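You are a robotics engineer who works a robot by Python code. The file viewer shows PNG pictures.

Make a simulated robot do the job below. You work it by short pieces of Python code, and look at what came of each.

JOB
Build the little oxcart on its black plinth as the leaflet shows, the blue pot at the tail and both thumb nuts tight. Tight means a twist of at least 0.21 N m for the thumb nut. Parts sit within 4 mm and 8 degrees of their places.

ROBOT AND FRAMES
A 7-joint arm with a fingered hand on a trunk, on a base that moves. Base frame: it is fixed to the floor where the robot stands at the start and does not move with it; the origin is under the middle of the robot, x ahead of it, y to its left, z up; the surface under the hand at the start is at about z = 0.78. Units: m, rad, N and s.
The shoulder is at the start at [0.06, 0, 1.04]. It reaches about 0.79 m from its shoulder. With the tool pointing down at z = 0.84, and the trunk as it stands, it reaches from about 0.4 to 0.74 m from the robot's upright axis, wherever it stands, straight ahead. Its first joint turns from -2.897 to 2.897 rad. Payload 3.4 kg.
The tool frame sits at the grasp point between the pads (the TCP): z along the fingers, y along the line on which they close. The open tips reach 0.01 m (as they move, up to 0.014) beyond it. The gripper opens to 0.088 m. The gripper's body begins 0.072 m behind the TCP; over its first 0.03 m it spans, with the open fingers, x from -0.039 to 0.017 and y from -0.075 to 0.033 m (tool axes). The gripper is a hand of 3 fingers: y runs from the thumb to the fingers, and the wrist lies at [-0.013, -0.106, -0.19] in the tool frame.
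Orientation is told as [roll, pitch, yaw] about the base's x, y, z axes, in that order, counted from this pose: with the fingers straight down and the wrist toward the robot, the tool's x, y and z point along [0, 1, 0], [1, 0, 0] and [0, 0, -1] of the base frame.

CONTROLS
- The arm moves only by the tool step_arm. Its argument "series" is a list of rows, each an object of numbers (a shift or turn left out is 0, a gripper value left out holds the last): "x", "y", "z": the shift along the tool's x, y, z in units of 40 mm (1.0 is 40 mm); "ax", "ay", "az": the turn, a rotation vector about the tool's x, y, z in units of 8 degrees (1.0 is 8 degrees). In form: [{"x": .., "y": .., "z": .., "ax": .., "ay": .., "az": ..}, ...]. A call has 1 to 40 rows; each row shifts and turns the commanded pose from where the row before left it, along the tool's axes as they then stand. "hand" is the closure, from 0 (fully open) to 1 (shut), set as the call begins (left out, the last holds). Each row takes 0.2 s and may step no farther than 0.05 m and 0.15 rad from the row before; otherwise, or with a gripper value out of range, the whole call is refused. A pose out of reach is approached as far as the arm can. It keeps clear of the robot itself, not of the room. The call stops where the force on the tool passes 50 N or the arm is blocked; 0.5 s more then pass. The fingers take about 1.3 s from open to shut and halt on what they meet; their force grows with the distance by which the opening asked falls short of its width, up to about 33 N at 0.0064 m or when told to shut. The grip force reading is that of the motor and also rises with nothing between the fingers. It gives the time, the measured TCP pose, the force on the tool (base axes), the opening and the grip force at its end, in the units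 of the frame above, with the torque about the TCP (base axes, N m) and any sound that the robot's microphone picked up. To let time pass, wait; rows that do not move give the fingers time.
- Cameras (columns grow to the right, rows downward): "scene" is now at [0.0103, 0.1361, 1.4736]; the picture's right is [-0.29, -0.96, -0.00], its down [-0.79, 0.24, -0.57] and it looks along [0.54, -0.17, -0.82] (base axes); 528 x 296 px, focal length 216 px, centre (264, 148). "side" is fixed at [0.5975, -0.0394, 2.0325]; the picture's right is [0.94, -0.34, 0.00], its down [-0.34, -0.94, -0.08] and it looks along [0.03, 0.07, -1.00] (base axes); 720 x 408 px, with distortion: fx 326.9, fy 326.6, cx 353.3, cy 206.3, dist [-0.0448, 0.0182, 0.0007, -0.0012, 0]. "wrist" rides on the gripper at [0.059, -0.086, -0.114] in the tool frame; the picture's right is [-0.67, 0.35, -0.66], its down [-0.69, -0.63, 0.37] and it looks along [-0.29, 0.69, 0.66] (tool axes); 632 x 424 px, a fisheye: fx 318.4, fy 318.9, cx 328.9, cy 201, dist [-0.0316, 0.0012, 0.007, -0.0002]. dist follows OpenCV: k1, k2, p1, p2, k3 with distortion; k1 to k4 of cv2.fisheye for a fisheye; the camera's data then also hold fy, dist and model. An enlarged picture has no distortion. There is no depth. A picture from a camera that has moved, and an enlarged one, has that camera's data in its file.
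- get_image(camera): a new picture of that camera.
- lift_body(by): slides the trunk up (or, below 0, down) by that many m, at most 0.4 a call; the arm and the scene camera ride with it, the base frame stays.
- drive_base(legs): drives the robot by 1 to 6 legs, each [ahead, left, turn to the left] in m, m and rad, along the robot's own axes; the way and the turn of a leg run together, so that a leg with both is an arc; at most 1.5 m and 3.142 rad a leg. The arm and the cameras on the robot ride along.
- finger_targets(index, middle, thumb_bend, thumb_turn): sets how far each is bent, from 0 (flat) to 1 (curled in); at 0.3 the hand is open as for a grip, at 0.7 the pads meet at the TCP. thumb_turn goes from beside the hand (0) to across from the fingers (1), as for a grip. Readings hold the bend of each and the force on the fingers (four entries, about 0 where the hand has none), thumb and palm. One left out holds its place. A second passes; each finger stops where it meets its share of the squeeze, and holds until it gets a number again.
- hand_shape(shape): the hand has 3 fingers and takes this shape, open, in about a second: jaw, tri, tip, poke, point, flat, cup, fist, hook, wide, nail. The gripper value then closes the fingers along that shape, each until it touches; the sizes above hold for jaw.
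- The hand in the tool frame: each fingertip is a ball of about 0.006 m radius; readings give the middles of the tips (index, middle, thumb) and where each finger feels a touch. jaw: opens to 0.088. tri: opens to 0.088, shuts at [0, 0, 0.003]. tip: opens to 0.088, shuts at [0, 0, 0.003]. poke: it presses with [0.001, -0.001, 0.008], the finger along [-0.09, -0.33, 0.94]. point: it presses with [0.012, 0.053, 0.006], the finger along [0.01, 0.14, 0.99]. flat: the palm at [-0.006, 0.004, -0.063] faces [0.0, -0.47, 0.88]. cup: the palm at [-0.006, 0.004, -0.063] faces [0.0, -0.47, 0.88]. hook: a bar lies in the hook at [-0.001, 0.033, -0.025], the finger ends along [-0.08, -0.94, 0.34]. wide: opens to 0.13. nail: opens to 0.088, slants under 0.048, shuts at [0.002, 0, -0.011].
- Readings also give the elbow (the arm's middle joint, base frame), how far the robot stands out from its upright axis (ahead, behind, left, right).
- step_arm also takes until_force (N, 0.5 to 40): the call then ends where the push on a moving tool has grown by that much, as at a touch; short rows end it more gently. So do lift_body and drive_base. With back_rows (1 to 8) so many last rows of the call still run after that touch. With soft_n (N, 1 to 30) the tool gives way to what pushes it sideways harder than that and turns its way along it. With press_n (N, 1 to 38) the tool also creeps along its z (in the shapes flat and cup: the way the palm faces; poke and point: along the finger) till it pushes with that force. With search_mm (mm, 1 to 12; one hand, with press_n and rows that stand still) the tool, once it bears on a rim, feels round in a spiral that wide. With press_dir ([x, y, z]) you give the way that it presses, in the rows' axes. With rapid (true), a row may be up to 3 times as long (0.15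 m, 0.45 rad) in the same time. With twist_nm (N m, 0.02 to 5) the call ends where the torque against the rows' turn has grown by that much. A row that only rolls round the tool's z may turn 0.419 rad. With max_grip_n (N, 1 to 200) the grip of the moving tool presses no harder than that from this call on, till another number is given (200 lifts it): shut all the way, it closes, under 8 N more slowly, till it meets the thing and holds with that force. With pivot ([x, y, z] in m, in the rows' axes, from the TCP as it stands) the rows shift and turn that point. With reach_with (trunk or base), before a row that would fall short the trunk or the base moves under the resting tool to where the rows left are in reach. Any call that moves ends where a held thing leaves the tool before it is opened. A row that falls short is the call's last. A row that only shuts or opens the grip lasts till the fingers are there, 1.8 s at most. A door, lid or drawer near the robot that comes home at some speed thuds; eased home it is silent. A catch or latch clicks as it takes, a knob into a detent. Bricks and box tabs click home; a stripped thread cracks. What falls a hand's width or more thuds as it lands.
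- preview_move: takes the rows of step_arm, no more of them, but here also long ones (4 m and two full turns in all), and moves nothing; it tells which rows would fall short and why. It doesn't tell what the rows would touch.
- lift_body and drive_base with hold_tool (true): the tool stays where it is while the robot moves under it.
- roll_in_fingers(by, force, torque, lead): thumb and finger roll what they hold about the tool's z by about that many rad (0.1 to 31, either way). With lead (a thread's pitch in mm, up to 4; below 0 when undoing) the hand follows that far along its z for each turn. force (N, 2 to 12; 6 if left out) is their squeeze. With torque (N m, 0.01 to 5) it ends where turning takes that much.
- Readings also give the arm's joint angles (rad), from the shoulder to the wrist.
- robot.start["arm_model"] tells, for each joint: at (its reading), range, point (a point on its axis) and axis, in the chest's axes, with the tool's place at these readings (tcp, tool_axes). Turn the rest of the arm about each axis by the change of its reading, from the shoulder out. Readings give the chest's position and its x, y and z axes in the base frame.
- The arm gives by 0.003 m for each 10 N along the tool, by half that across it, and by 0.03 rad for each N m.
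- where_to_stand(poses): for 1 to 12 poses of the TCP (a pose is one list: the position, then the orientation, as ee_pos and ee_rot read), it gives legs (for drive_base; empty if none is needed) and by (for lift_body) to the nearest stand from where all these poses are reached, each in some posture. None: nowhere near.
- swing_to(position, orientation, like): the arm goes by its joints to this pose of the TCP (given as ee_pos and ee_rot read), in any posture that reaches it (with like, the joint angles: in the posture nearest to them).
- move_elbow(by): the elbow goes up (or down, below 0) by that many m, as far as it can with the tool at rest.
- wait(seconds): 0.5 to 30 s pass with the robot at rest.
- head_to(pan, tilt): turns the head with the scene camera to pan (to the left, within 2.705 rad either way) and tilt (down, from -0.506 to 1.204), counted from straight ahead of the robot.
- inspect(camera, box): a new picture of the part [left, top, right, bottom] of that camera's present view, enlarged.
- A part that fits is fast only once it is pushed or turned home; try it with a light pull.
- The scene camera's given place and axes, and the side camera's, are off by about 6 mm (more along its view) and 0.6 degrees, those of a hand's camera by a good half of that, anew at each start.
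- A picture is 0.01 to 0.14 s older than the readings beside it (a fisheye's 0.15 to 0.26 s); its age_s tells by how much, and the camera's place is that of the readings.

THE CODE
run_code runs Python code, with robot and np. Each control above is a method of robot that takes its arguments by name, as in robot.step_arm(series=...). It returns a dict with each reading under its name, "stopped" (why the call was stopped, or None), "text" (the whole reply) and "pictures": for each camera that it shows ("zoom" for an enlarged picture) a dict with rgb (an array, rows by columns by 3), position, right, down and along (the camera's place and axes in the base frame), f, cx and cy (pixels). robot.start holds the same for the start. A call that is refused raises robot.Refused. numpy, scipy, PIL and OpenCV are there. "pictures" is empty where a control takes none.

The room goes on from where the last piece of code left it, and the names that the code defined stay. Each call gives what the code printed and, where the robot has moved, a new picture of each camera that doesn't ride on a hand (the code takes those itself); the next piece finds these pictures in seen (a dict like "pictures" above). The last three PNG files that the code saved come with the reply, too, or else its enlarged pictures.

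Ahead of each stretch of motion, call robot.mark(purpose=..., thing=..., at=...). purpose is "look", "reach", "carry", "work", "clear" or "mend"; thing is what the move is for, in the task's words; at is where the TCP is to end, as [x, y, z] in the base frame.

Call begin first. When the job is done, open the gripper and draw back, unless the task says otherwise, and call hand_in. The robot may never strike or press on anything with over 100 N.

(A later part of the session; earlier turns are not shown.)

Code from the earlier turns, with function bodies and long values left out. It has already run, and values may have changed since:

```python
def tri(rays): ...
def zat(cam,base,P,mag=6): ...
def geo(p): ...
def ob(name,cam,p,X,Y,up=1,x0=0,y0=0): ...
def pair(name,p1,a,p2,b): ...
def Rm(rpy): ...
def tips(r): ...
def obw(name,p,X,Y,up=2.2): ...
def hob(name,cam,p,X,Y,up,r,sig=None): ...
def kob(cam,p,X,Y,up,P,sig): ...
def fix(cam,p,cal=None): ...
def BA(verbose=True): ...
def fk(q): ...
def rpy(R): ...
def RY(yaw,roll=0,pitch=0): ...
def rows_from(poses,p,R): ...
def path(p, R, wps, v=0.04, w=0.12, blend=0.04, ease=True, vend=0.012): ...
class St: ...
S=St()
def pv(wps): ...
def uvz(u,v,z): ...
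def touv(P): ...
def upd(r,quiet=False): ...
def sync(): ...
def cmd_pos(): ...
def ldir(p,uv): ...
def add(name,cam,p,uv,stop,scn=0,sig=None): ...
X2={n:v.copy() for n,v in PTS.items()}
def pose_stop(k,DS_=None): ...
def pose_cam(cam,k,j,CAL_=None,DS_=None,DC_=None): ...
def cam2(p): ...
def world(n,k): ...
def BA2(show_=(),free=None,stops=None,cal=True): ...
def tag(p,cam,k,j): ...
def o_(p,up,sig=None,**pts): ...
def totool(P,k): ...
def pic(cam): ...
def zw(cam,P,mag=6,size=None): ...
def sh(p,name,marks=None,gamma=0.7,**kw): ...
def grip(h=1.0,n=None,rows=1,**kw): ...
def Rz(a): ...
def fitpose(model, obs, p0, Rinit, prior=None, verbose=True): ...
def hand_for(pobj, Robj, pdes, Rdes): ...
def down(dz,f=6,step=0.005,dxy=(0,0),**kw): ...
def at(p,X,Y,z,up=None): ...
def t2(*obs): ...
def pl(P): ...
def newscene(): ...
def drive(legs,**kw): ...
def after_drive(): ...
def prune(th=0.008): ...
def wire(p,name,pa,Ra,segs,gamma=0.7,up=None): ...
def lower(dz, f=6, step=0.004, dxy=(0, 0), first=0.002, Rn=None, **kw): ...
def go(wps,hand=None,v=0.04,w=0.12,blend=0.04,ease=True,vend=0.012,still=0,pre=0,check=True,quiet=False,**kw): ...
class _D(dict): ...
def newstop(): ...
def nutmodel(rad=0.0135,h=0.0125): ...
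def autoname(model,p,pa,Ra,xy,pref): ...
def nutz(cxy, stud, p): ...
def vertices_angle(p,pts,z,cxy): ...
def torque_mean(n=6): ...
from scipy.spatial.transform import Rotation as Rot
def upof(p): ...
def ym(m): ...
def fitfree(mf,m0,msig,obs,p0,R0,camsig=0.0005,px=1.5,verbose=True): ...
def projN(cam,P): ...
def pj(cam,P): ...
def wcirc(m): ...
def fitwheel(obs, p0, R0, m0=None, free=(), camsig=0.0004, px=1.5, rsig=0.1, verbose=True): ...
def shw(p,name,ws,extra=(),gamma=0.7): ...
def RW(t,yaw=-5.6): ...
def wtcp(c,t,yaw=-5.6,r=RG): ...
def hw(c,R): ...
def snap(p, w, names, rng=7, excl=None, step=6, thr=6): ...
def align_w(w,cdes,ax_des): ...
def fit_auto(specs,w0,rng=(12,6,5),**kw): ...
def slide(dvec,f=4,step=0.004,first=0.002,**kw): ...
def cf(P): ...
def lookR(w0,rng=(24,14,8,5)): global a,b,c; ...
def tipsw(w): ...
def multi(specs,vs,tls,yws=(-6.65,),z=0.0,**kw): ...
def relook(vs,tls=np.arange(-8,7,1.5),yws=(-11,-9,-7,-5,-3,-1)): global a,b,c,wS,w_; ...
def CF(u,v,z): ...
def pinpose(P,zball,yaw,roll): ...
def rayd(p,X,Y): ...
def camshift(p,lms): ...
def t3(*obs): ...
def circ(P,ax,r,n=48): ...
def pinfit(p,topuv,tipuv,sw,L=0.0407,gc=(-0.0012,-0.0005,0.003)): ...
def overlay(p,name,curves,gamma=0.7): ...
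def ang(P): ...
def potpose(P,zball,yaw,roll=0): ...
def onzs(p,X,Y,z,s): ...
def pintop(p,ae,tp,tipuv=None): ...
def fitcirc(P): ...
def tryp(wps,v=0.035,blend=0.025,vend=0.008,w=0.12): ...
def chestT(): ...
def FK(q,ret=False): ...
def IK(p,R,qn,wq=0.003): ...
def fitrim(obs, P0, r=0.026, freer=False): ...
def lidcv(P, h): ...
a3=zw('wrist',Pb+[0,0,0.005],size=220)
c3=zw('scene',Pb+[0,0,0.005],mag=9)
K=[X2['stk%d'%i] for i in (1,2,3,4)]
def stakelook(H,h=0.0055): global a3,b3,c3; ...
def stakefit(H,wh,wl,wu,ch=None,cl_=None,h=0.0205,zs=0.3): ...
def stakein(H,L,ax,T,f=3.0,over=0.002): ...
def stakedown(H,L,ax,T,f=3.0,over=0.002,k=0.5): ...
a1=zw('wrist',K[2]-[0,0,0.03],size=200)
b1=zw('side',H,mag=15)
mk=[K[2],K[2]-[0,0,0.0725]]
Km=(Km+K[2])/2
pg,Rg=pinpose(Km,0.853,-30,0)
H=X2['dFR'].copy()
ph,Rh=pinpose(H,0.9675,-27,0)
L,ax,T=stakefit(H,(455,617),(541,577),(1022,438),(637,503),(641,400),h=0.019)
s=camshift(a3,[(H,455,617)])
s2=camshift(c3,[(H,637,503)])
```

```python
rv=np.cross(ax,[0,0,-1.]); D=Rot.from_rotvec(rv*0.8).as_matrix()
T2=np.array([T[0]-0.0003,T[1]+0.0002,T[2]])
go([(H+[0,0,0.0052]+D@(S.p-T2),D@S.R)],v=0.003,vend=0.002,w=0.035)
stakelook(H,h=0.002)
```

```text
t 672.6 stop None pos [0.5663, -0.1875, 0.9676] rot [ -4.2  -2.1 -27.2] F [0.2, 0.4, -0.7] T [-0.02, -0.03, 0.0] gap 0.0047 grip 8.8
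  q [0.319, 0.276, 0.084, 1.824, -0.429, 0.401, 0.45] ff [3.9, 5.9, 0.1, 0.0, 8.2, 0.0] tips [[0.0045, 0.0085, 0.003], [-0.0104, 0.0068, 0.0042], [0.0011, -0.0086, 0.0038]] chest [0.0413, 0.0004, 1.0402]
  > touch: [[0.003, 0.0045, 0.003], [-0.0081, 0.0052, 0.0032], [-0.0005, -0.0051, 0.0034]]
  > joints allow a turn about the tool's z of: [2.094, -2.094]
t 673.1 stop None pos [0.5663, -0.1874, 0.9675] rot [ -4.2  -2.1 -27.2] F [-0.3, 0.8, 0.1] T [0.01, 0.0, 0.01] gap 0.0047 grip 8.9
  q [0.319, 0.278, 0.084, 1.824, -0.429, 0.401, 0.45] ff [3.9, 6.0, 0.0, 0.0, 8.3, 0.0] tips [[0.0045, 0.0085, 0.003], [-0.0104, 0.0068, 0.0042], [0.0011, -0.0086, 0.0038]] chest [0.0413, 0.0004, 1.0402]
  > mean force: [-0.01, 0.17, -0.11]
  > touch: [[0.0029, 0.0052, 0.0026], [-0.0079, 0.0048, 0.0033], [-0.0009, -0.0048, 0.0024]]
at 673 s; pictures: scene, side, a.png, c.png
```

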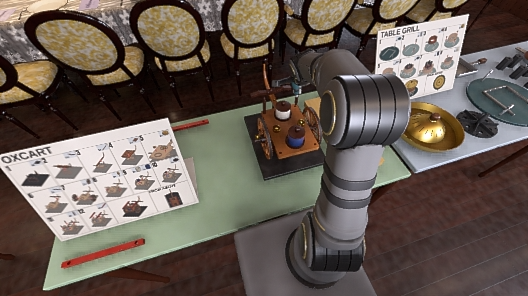

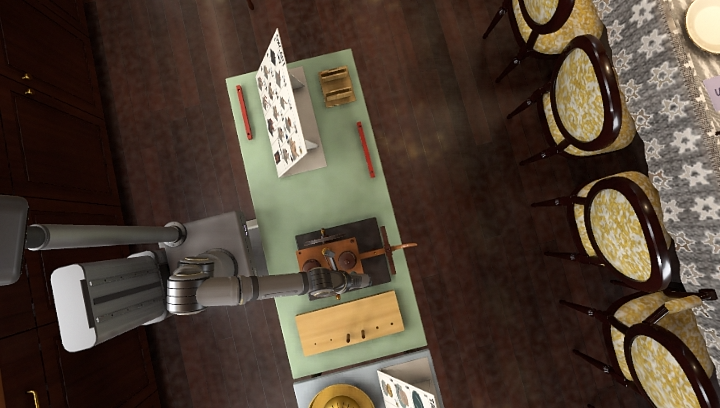

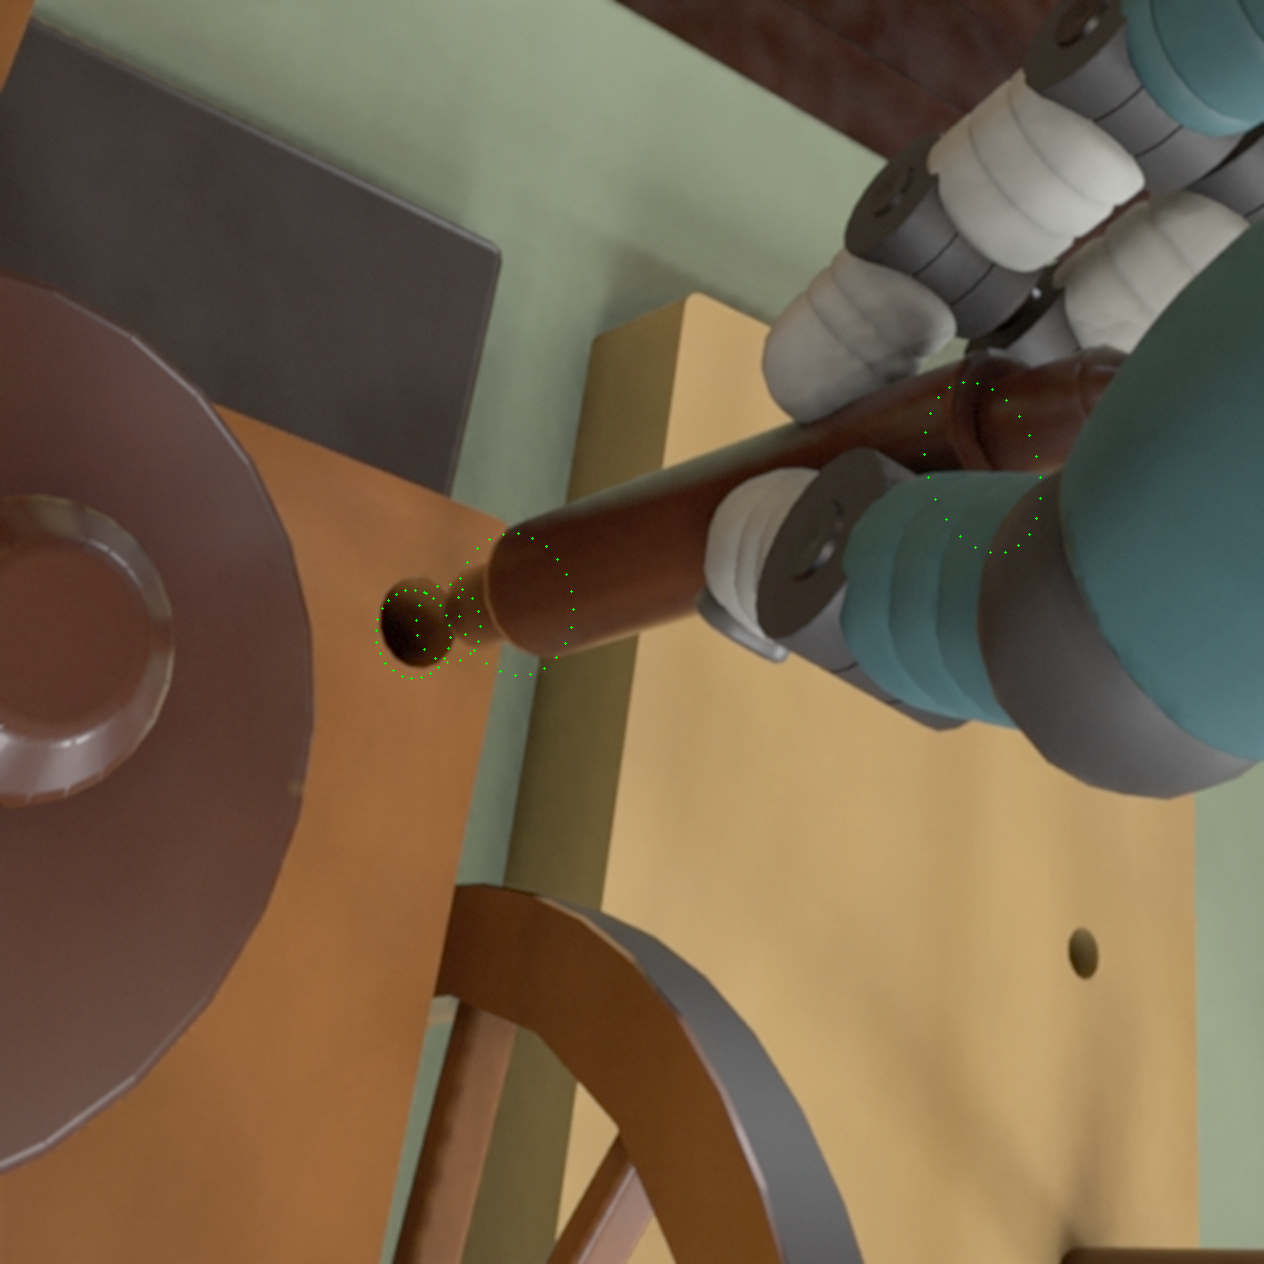

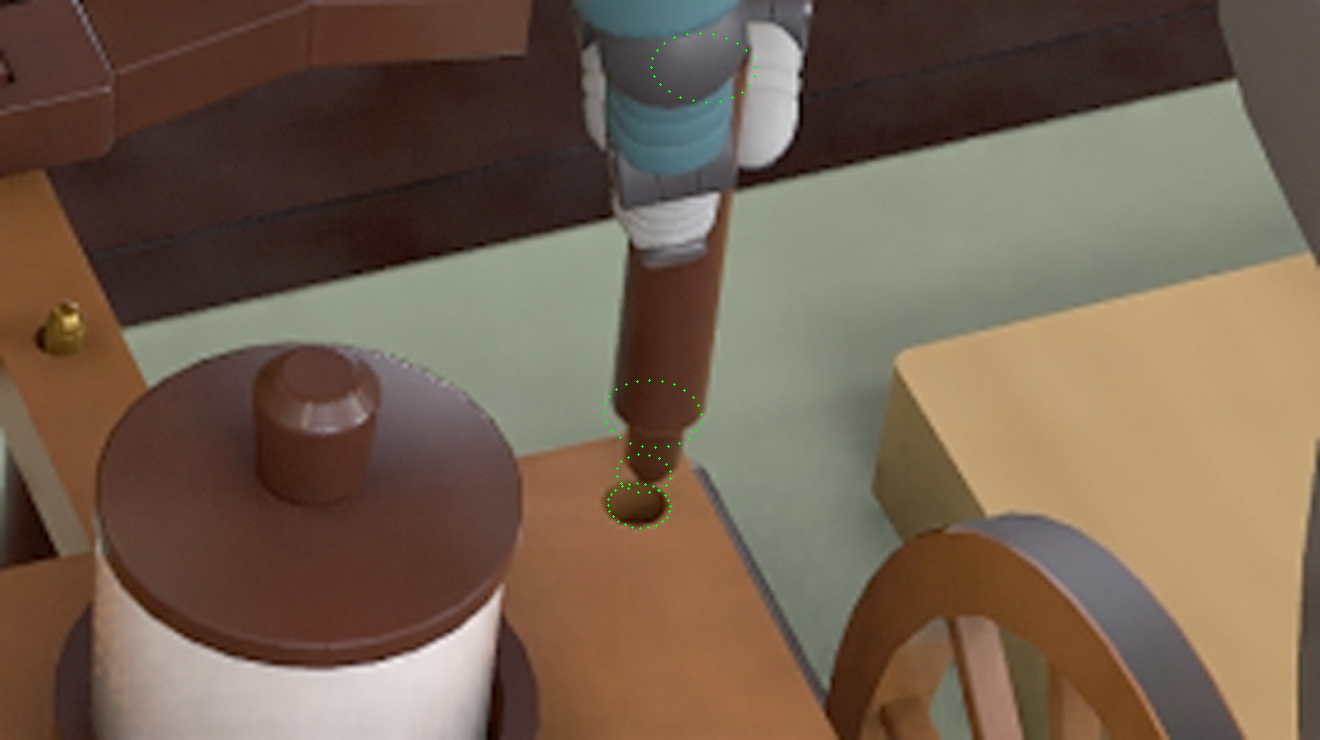

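```python
L,ax,T=stakefit(H,(418,622),(543,586),(1008,434),(637,503),(661,399),h=0.017)
s=camshift(a3,[(H,418,622)]); s2=camshift(c3,[(H,637,503)])
print((t3((a3,477,605,s),(c3,652,457,s2))[0]-H)*1e3, S.p)
```

```text
shift [-1.   0.1 -0.4] low [ 0.9 -2.  17.5] up [ 1.8 -1.7 76.5] tip [ 0.8 -2.1  5.5] lean [-0.8 -0.3]
[ 0.8319 -1.8647  7.1416] [ 0.5668 -0.187   0.9675]
at 673 s; pictures: none, as the robot has not moved
```

```python
def stakedown(H,L,ax,T,f=3.0,over=0.0015,k=0.8):
    dep=L[2]-H[2]+over; p0=S.p.copy(); d0=(H-T)[:2]*k; d1=(H-(L-ax*0.045))[:2]*k
    dzs=np.r_[0.0003,0.0012,np.linspace(0.0012,dep,int(np.ceil((dep-0.0012)/0.003))+1)[1:]]; z1=T[2]-H[2]+0.002
    ps=[(p0+np.r_[d0+(d1-d0)*np.clip((dz-z1)/(dep-z1),0,1),-dz],S.R) for dz in dzs]
    r=upd(robot.step_arm(series=rows_from(ps,S.p,S.R),until_force=f)); after_drive()
    print('went down',round((p0[2]-S.p[2])*1e3,1),'expected',round((dep-over)*1e3,1))
stakedown(H,L,ax,T,k=0.8)
stakelook(H,h=-0.015)
```

```text
t 675.5 stop stopped in row 8: the force on the tool changed by as much as was asked; the commanded pose now lies on the row's line, as far along as the tool got pos [0.5663, -0.1858, 0.9503] rot [ -4.2  -2.1 -27.2] F [0.1, -0.9, 2.0] T [0.0, 0.0, -0.02] gap 0.0048 grip 9.0
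  q [0.284, 0.304, 0.051, 1.848, -0.476, 0.353, 0.508] ff [3.9, 6.2, 0.0, 0.1, 8.5, 0.0] tips [[0.0045, 0.0085, 0.003], [-0.0097, 0.0074, 0.003], [0.0011, -0.0086, 0.0038]] chest [0.0412, 0.0004, 1.0402]
  > touch: [[0.0029, 0.0047, 0.0032], [-0.0086, 0.0052, 0.0027], [-0.0011, -0.0048, 0.0034]]
  > joints allow a turn about the tool's z of: [2.094, 0.0]
  > stopped in row 8: the force on the tool changed by as much as was asked; the commanded pose now lies on the row's line, as far along as the tool got
cmd [ 0.5655 -0.1853  0.9496] [-14.5379   2.3889 -11.4923]
went down 17.9 expected 17.5
t 676.1 stop None pos [0.5663, -0.1857, 0.9502] rot [ -4.2  -2.1 -27.2] F [0.6, 0.3, 1.2] T [0.01, 0.01, 0.01] gap 0.0048 grip 8.8
  q [0.284, 0.305, 0.051, 1.848, -0.476, 0.353, 0.508] ff [3.4, 6.4, 0.0, 0.0, 8.9, 0.0] tips [[0.0052, 0.0076, 0.0027], [-0.0097, 0.0074, 0.003], [-0.0001, -0.0085, 0.0017]] chest [0.0412, 0.0004, 1.0402]
  > mean force: [0.49, -0.11, 0.98]
  > touch: [[0.0026, 0.0044, 0.0026], [-0.0078, 0.0059, 0.004], [-0.0006, -0.0051, 0.0023]]
at 676 s; pictures: scene, side, a.png, c.png
```

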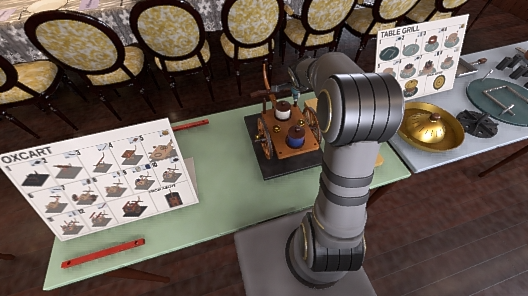

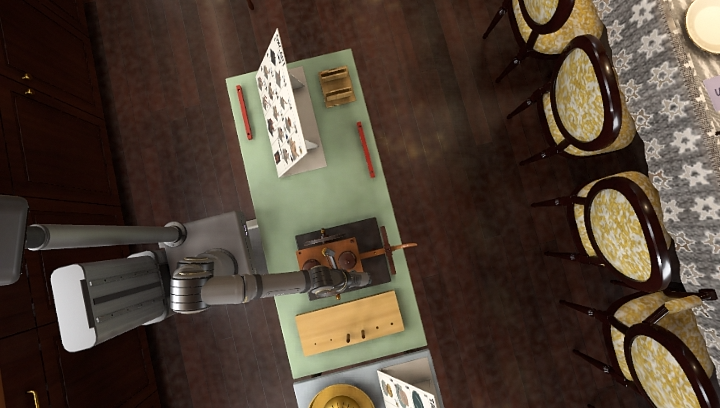

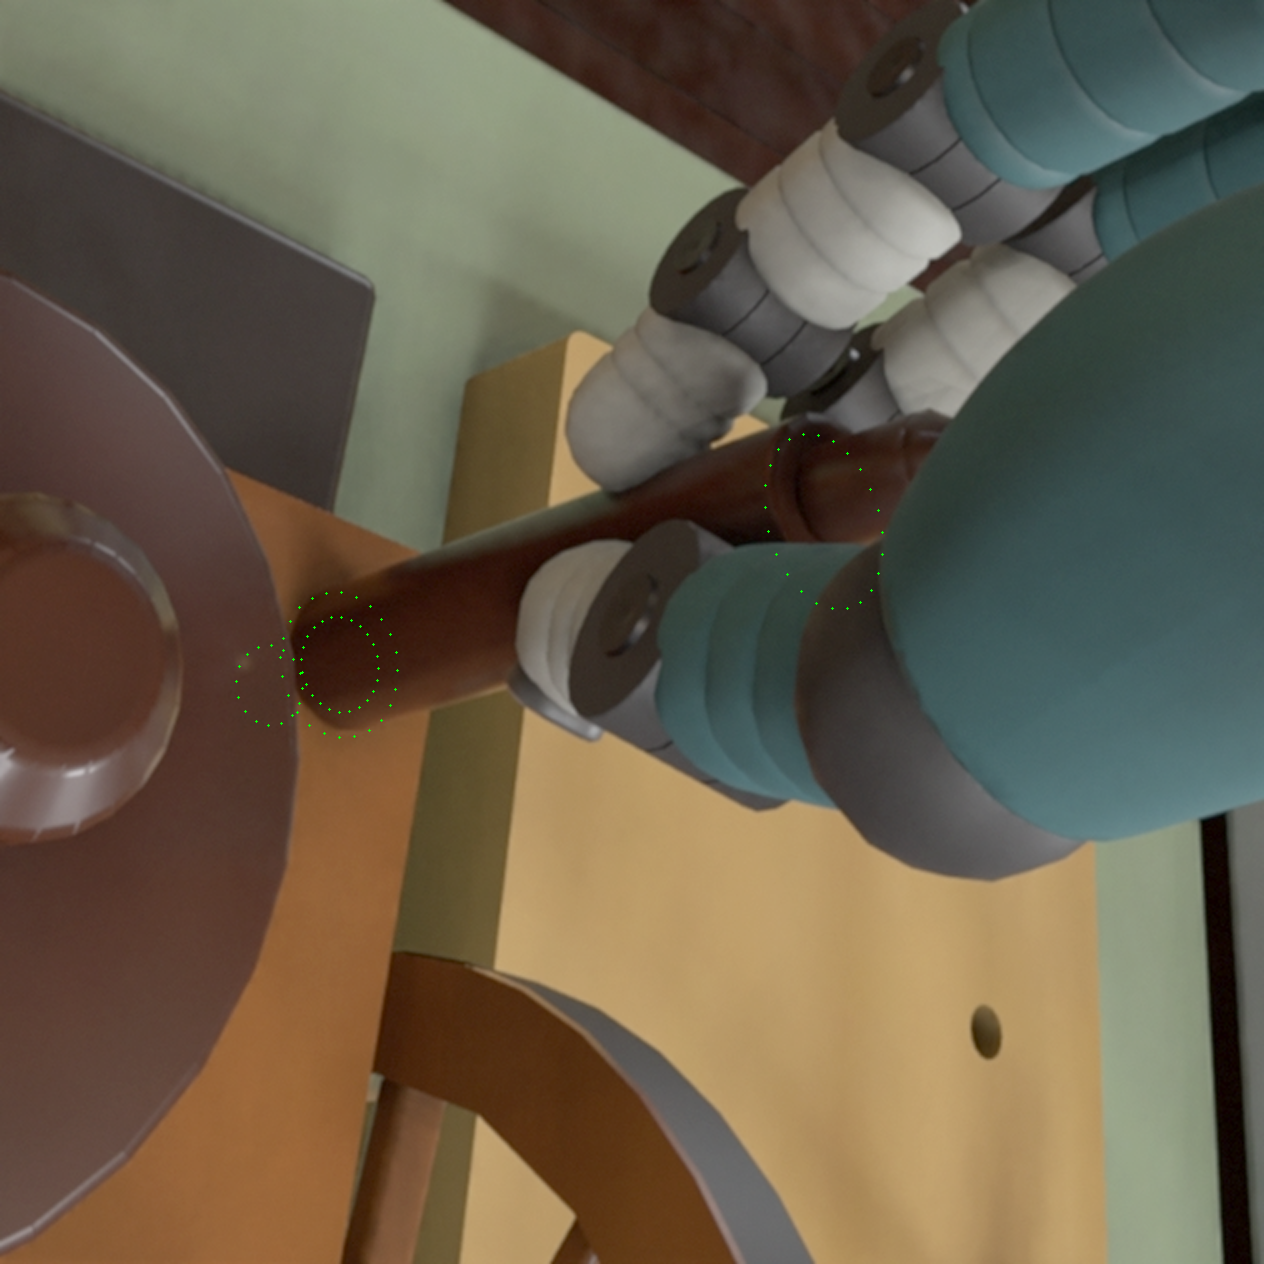

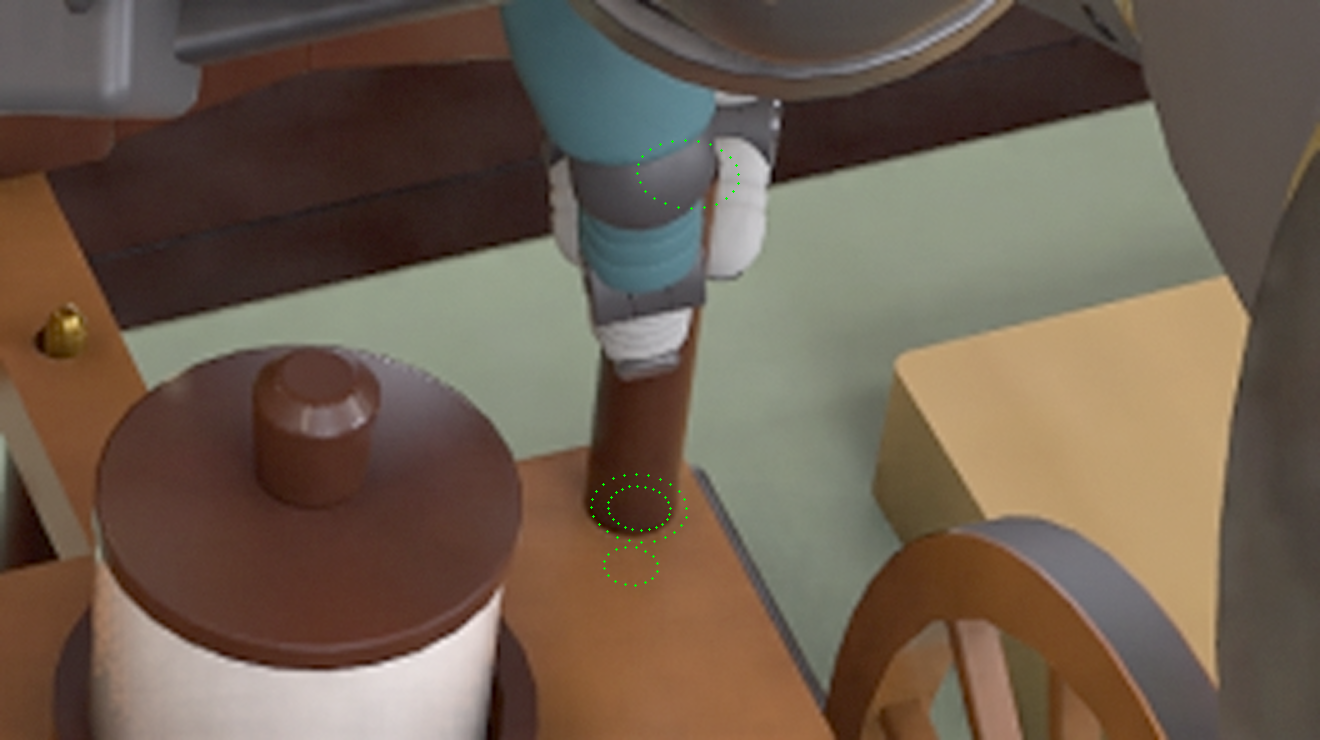

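```python
robot.mark(purpose='clear',thing='stake',at=list(S.p+[0,0,0.05]))
grip(0.68,rows=1)
ph,Rh=pinpose(K[1],0.897,20,0)
robot.mark(purpose='reach',thing='stake',at=list(ph-[0,0,0.04]))
go([(S.p+[0,0,0.055],None),(np.array([0.51,-0.36,0.985]),RY(14)),(ph+[0,0,0.025],Rh),(ph,Rh)],v=0.04,blend=0.015,vend=0.01)
upd(robot.wait(seconds=0.5)); newstop()
a1=zw('wrist',K[1]-[0,0,0.03],size=200); b1=zw('side',H,mag=15)
mk=[K[1],K[1]-[0,0,0.0725]]
sh(a1,'a.png',marks=mk); sh(b1,'b.png',marks=[H,H+[0,0,0.0725]])
```

```text
t 677.5 stop None pos [0.5664, -0.1857, 0.9498] rot [ -4.2  -2.1 -27.2] F [-0.1, -0.2, -0.1] T [0.0, 0.01, 0.0] gap 0.0266 grip 0.0
  q [0.284, 0.305, 0.051, 1.848, -0.476, 0.351, 0.51] ff [0.0, 0.1, 0.0, 0.1, 0.0, 0.0] tips [[0.0048, 0.0203, 0.004], [-0.0099, 0.0206, 0.0036], [-0.0006, -0.021, 0.0022]] chest [0.0413, 0.0004, 1.0402]
  > mean force: [-0.05, -0.12, 0.83]
  > joints allow a turn about the tool's z of: [2.094, 0.0]
t 680.6 stop None pos [0.5035, -0.3975, 0.8988] rot [-0.1  0.1 20.3] F [0.0, 0.1, 0.5] T [0.01, -0.02, 0.0] gap 0.027 grip 0.2
  q [1.089, 1.012, 0.471, 0.942, 0.255, 1.072, -1.414] ff [0.0, 0.1, 0.0, 0.1, 0.0, 0.0] tips [[0.0048, 0.0203, 0.004], [-0.0099, 0.0206, 0.0036], [-0.0006, -0.021, 0.0022]] chest [0.0391, 0.0016, 1.0405]
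  > joints allow a turn about the tool's z of: [2.793, -0.175]
t 681.1 stop None pos [0.5035, -0.3974, 0.899] rot [-0.1  0.1 20.2] F [0.6, -0.8, -0.1] T [0.01, 0.02, 0.01] gap 0.027 grip 0.0
  q [1.089, 1.011, 0.471, 0.944, 0.255, 1.07, -1.414] ff [0.1, 0.0, 0.1, 0.0, 0.0, 0.1] tips [[0.0048, 0.0203, 0.004], [-0.0099, 0.0206, 0.0036], [-0.0006, -0.021, 0.0022]] chest [0.0391, 0.0016, 1.0405]
  > mean force: [-0.07, 0.0, -0.02]
at 681 s; pictures: scene, side, a.png, b.png
```

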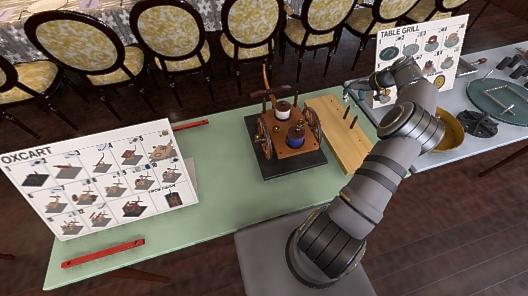

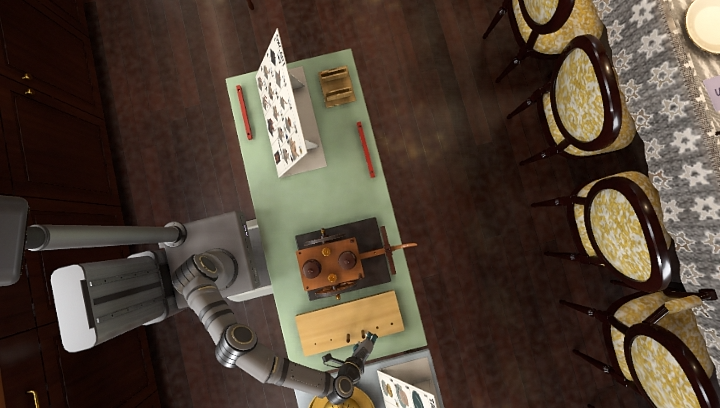

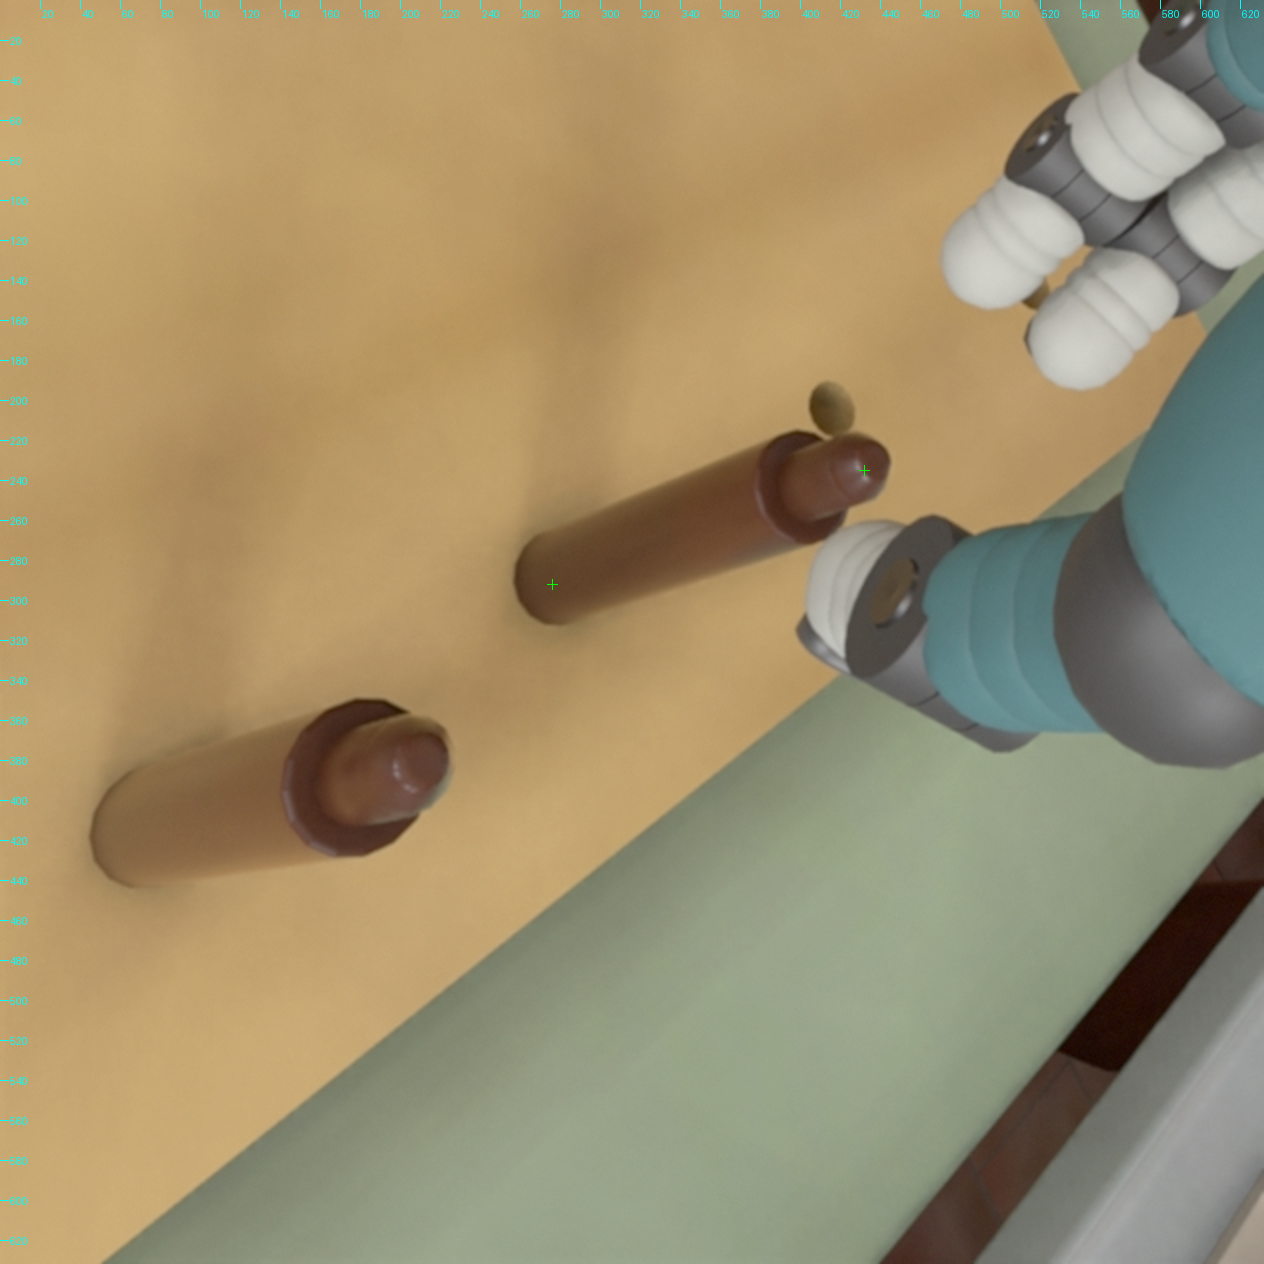

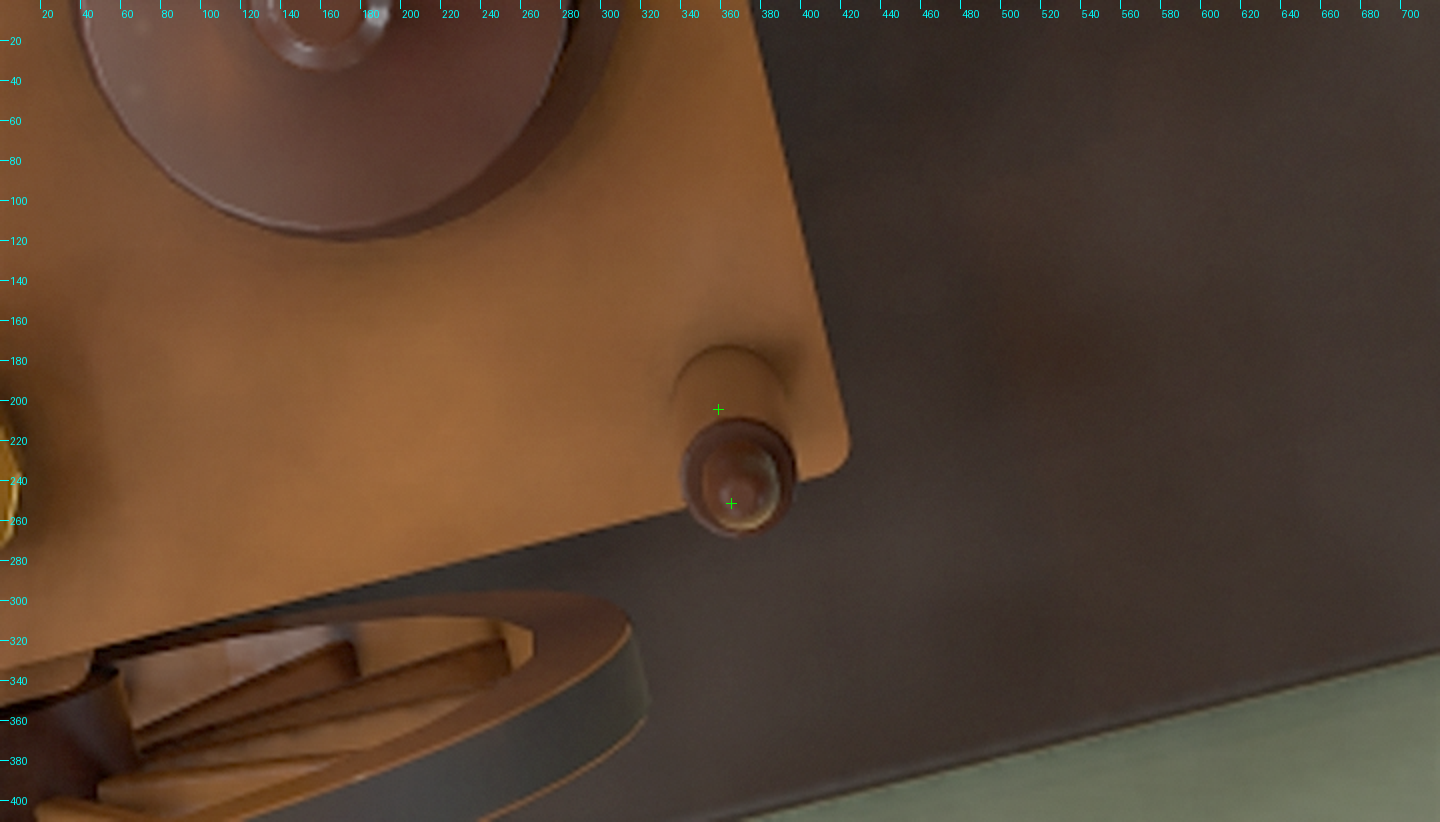

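```python
Km=at(a1,552,578,0.808); print(Km-K[1])
Km=(Km+K[1])/2
pg,Rg=pinpose(Km,0.853,20,0)
go([(np.r_[pg[:2],S.p[2]-0.008],Rg),(pg,Rg)],v=0.018,blend=0.004,vend=0.007)
grip(1.0,n=7,rows=4)
assert S.r['finger forces'][4]>3
H=X2['dNL'].copy(); H[2]=0.9035
robot.mark(purpose='carry',thing='stake',at=list(H+[0,0,0.048]))
ph,Rh=pinpose(H,0.9675,27,0)
go([(S.p+[0,0,0.025],None)],v=0.008,vend=0.008)
go([(S.p+[-0.003,0.008,0.06],None),(np.array([0.405,-0.28,1.045]),RY(23)),(ph+[-0.008,-0.02,0.08],Rh),(ph+[0,0,0.03],Rh),(ph,Rh)],v=0.035,blend=0.02,vend=0.007)
stakelook(H,h=0.004)
```

```text
[ 0.0004  0.0008 -0.0725]
t 682.4 stop None pos [0.5028, -0.3975, 0.8555] rot [-0.1  0.1 20.2] F [0.2, 0.4, 0.8] T [0.0, 0.01, 0.02] gap 0.027 grip 0.0
  q [1.094, 1.077, 0.468, 0.97, 0.257, 0.993, -1.464] ff [0.1, 0.0, 0.0, 0.0, 0.0, 0.0] tips [[0.0048, 0.0203, 0.004], [-0.0099, 0.0206, 0.0036], [-0.0006, -0.021, 0.0022]] chest [0.0391, 0.0016, 1.0405]
  > joints allow a turn about the tool's z of: [2.793, -0.175]
t 684.0 stop None pos [0.5025, -0.3977, 0.8553] rot [-0.1  0.1 20.2] F [0.3, 0.7, -0.4] T [0.02, 0.01, -0.01] gap 0.0046 grip 7.2
  q [1.094, 1.079, 0.468, 0.97, 0.257, 0.993, -1.466] ff [4.3, 4.1, 0.0, 0.1, 6.4, 0.0] tips [[0.006, 0.006, 0.0026], [-0.0093, 0.0071, 0.0049], [0.0004, -0.0114, 0.0013]] chest [0.0391, 0.0016, 1.0405]
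  > mean force: [-0.34, -0.08, -0.06]
  > touch: [[0.0022, 0.0038, 0.0033], [-0.0072, 0.004, 0.0042], [-0.0004, -0.0062, 0.0019]]
  > joints allow a turn about the tool's z of: [2.793, -0.175]
t 685.3 stop None pos [0.5019, -0.3983, 0.8809] rot [-0.1  0.1 20.2] F [-0.3, 0.7, 0.4] T [-0.05, 0.02, 0.04] gap 0.0047 grip 7.0
  q [1.093, 1.038, 0.468, 0.955, 0.257, 1.038, -1.436] ff [4.4, 4.0, 0.1, 0.0, 6.4, 0.0] tips [[0.006, 0.006, 0.0026], [-0.0093, 0.0071, 0.0049], [0.0004, -0.0114, 0.0013]] chest [0.0391, 0.0016, 1.0405]
  > touch: [[0.0014, 0.004, 0.0026], [-0.0075, 0.0037, 0.0031], [0.0001, -0.006, 0.0019]]
  > joints allow a turn about the tool's z of: [2.793, -0.175]
t 690.1 stop None pos [0.3972, -0.0475, 0.9704] rot [ 0.   0.  27.2] F [0.4, 0.2, 0.4] T [0.05, -0.01, 0.01] gap 0.0047 grip 7.0
  q [1.288, -0.468, 0.806, 2.447, 1.133, 1.018, -1.696] ff [4.3, 4.4, 0.0, 0.1, 6.4, 0.0] tips [[0.006, 0.006, 0.0026], [-0.0093, 0.0071, 0.0049], [0.0015, -0.0108, 0.0023]] chest [0.0394, 0.0024, 1.0405]
  > touch: [[0.0018, 0.0028, 0.0028], [-0.0071, 0.0039, 0.0035], [-0.0005, -0.0066, 0.0018]]
  > joints allow a turn about the tool's z of: [0.349, -3.142]
t 690.6 stop None pos [0.3973, -0.0475, 0.9705] rot [-0.1  0.  27.2] F [0.5, 0.2, -1.3] T [0.03, -0.02, 0.02] gap 0.0047 grip 7.2
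  q [1.288, -0.468, 0.806, 2.447, 1.133, 1.016, -1.696] ff [4.3, 4.4, 0.1, 0.1, 6.3, 0.1] tips [[0.006, 0.006, 0.0026], [-0.0093, 0.0071, 0.0049], [0.0015, -0.0108, 0.0023]] chest [0.0394, 0.0025, 1.0405]
  > mean force: [0.22, -0.39, -0.3]
  > touch: [[0.0021, 0.0028, 0.0036], [-0.0071, 0.004, 0.0031], [-0.0002, -0.005, 0.0025]]
at 691 s; pictures: scene, side, a.png, c.png
```

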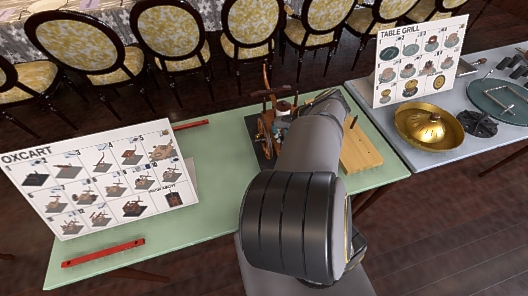

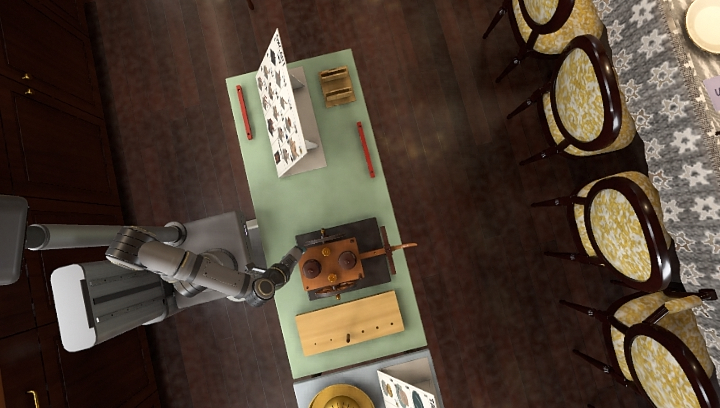

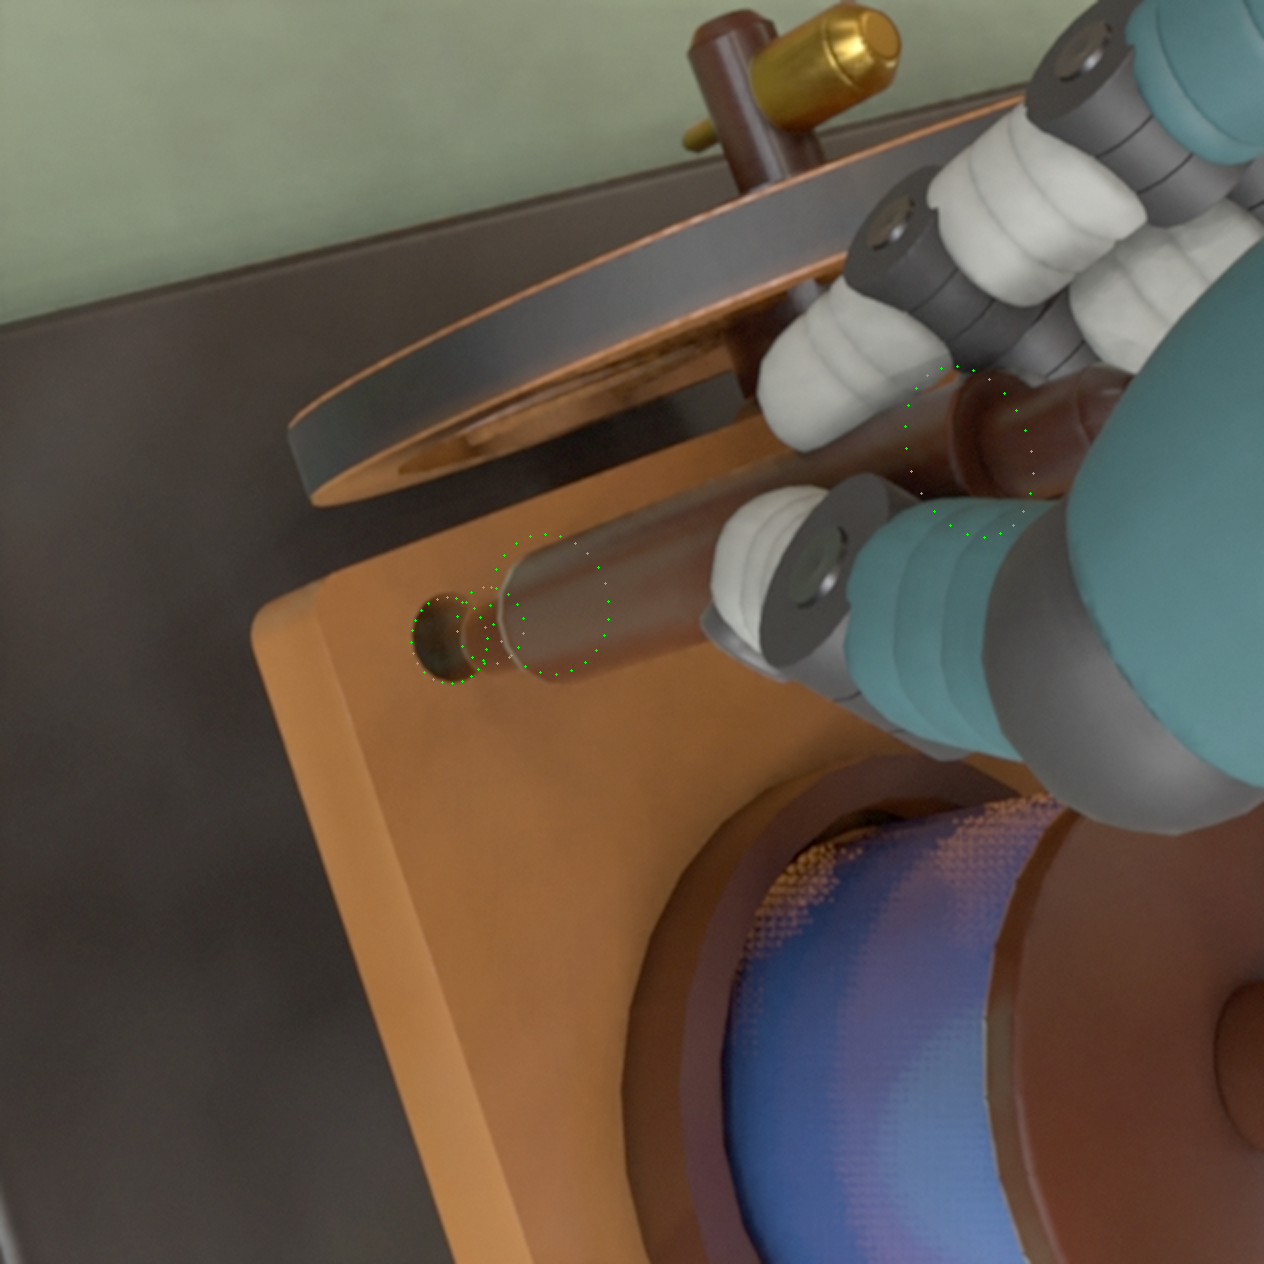

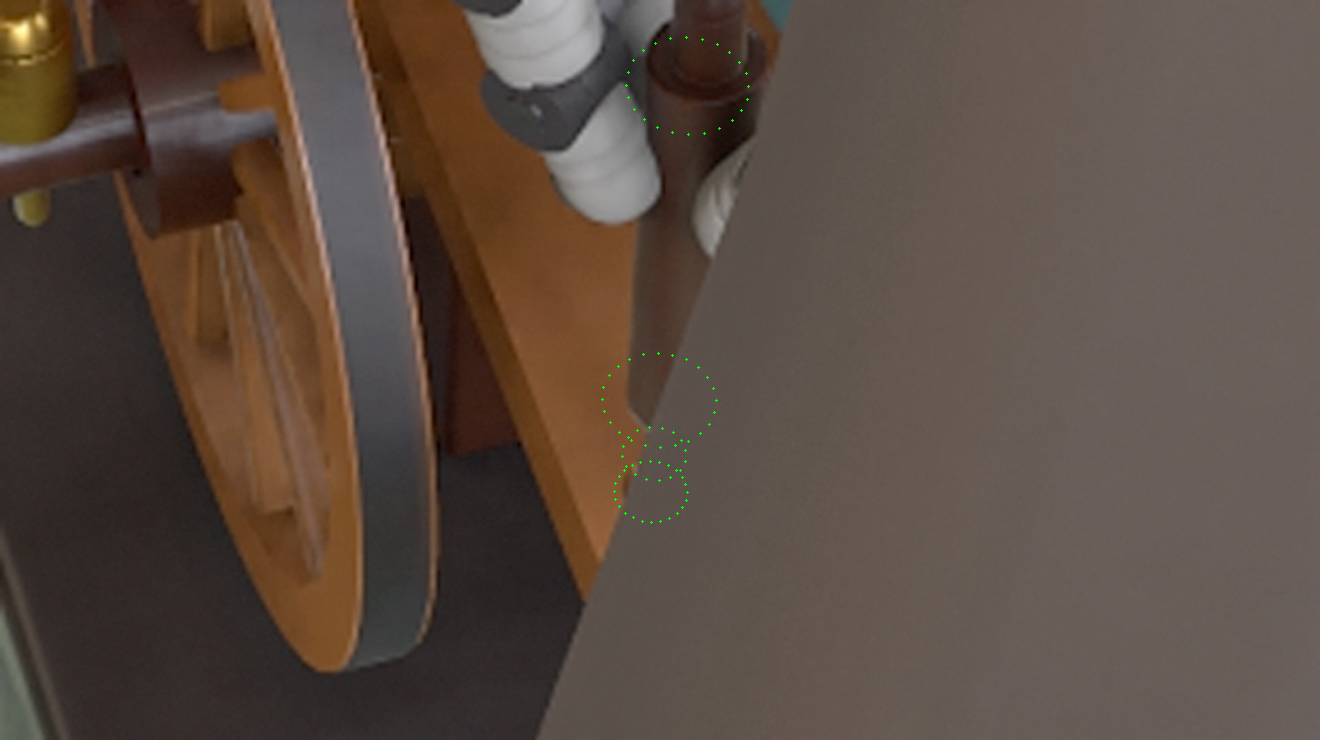

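```python
L,ax,T=stakefit(H,(450,638),(558,615),(1010,453),h=0.0195)
assert np.linalg.norm((T-H)[:2])<0.003
stakedown(H,L,ax,T,k=0.8)
stakelook(H,h=-0.015)
```

```text
shift [-0.1 -0.1 -0.1] low [-0.3 -1.4 19.5] up [ 3.1 -1.9 78.5] tip [-1.  -1.3  7.5] lean [-3.3  0.5]
t 693.2 stop stopped in row 9: the force on the tool changed by as much as was asked; the commanded pose now lies on the row's line, as far along as the tool got pos [0.396, -0.0467, 0.9497] rot [-0.1  0.  27.2] F [0.9, 0.5, 1.5] T [0.0, 0.02, -0.03] gap 0.0064 grip 7.1
  q [1.276, -0.419, 0.829, 2.491, 1.166, 0.939, -1.751] ff [3.5, 6.1, 0.0, 0.0, 6.8, 0.1] tips [[0.0058, 0.0067, 0.0027], [-0.0082, 0.007, 0.0023], [0.0015, -0.0108, 0.0023]] chest [0.0394, 0.0025, 1.0404]
  > touch: [[0.0034, 0.0025, 0.0028], [-0.0065, 0.0045, 0.004], [-0.0001, -0.0065, 0.002]]
  > joints allow a turn about the tool's z of: [0.175, -3.316]
  > stopped in row 9: the force on the tool changed by as much as was asked; the commanded pose now lies on the row's line, as far along as the tool got
cmd [ 0.3955 -0.0458  0.95  ] [-9.8463  3.0921 42.7113]
went down 20.0 expected 19.5
t 693.7 stop None pos [0.396, -0.0466, 0.9498] rot [-0.1  0.  27.2] F [0.7, 0.4, 1.3] T [0.01, -0.03, 0.01] gap 0.0058 grip 7.3
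  q [1.276, -0.419, 0.829, 2.491, 1.166, 0.939, -1.751] ff [4.6, 6.0, 0.0, 0.1, 6.5, 0.0] tips [[0.0048, 0.006, 0.003], [-0.0082, 0.007, 0.0023], [0.0013, -0.0101, 0.0018]] chest [0.0394, 0.0025, 1.0405]
  > mean force: [-0.21, 0.0, 1.17]
  > touch: [[0.002, 0.0037, 0.0027], [-0.0064, 0.0049, 0.0038], [0.0005, -0.006, 0.0014]]
at 694 s; pictures: scene, side, a.png, c.png
```

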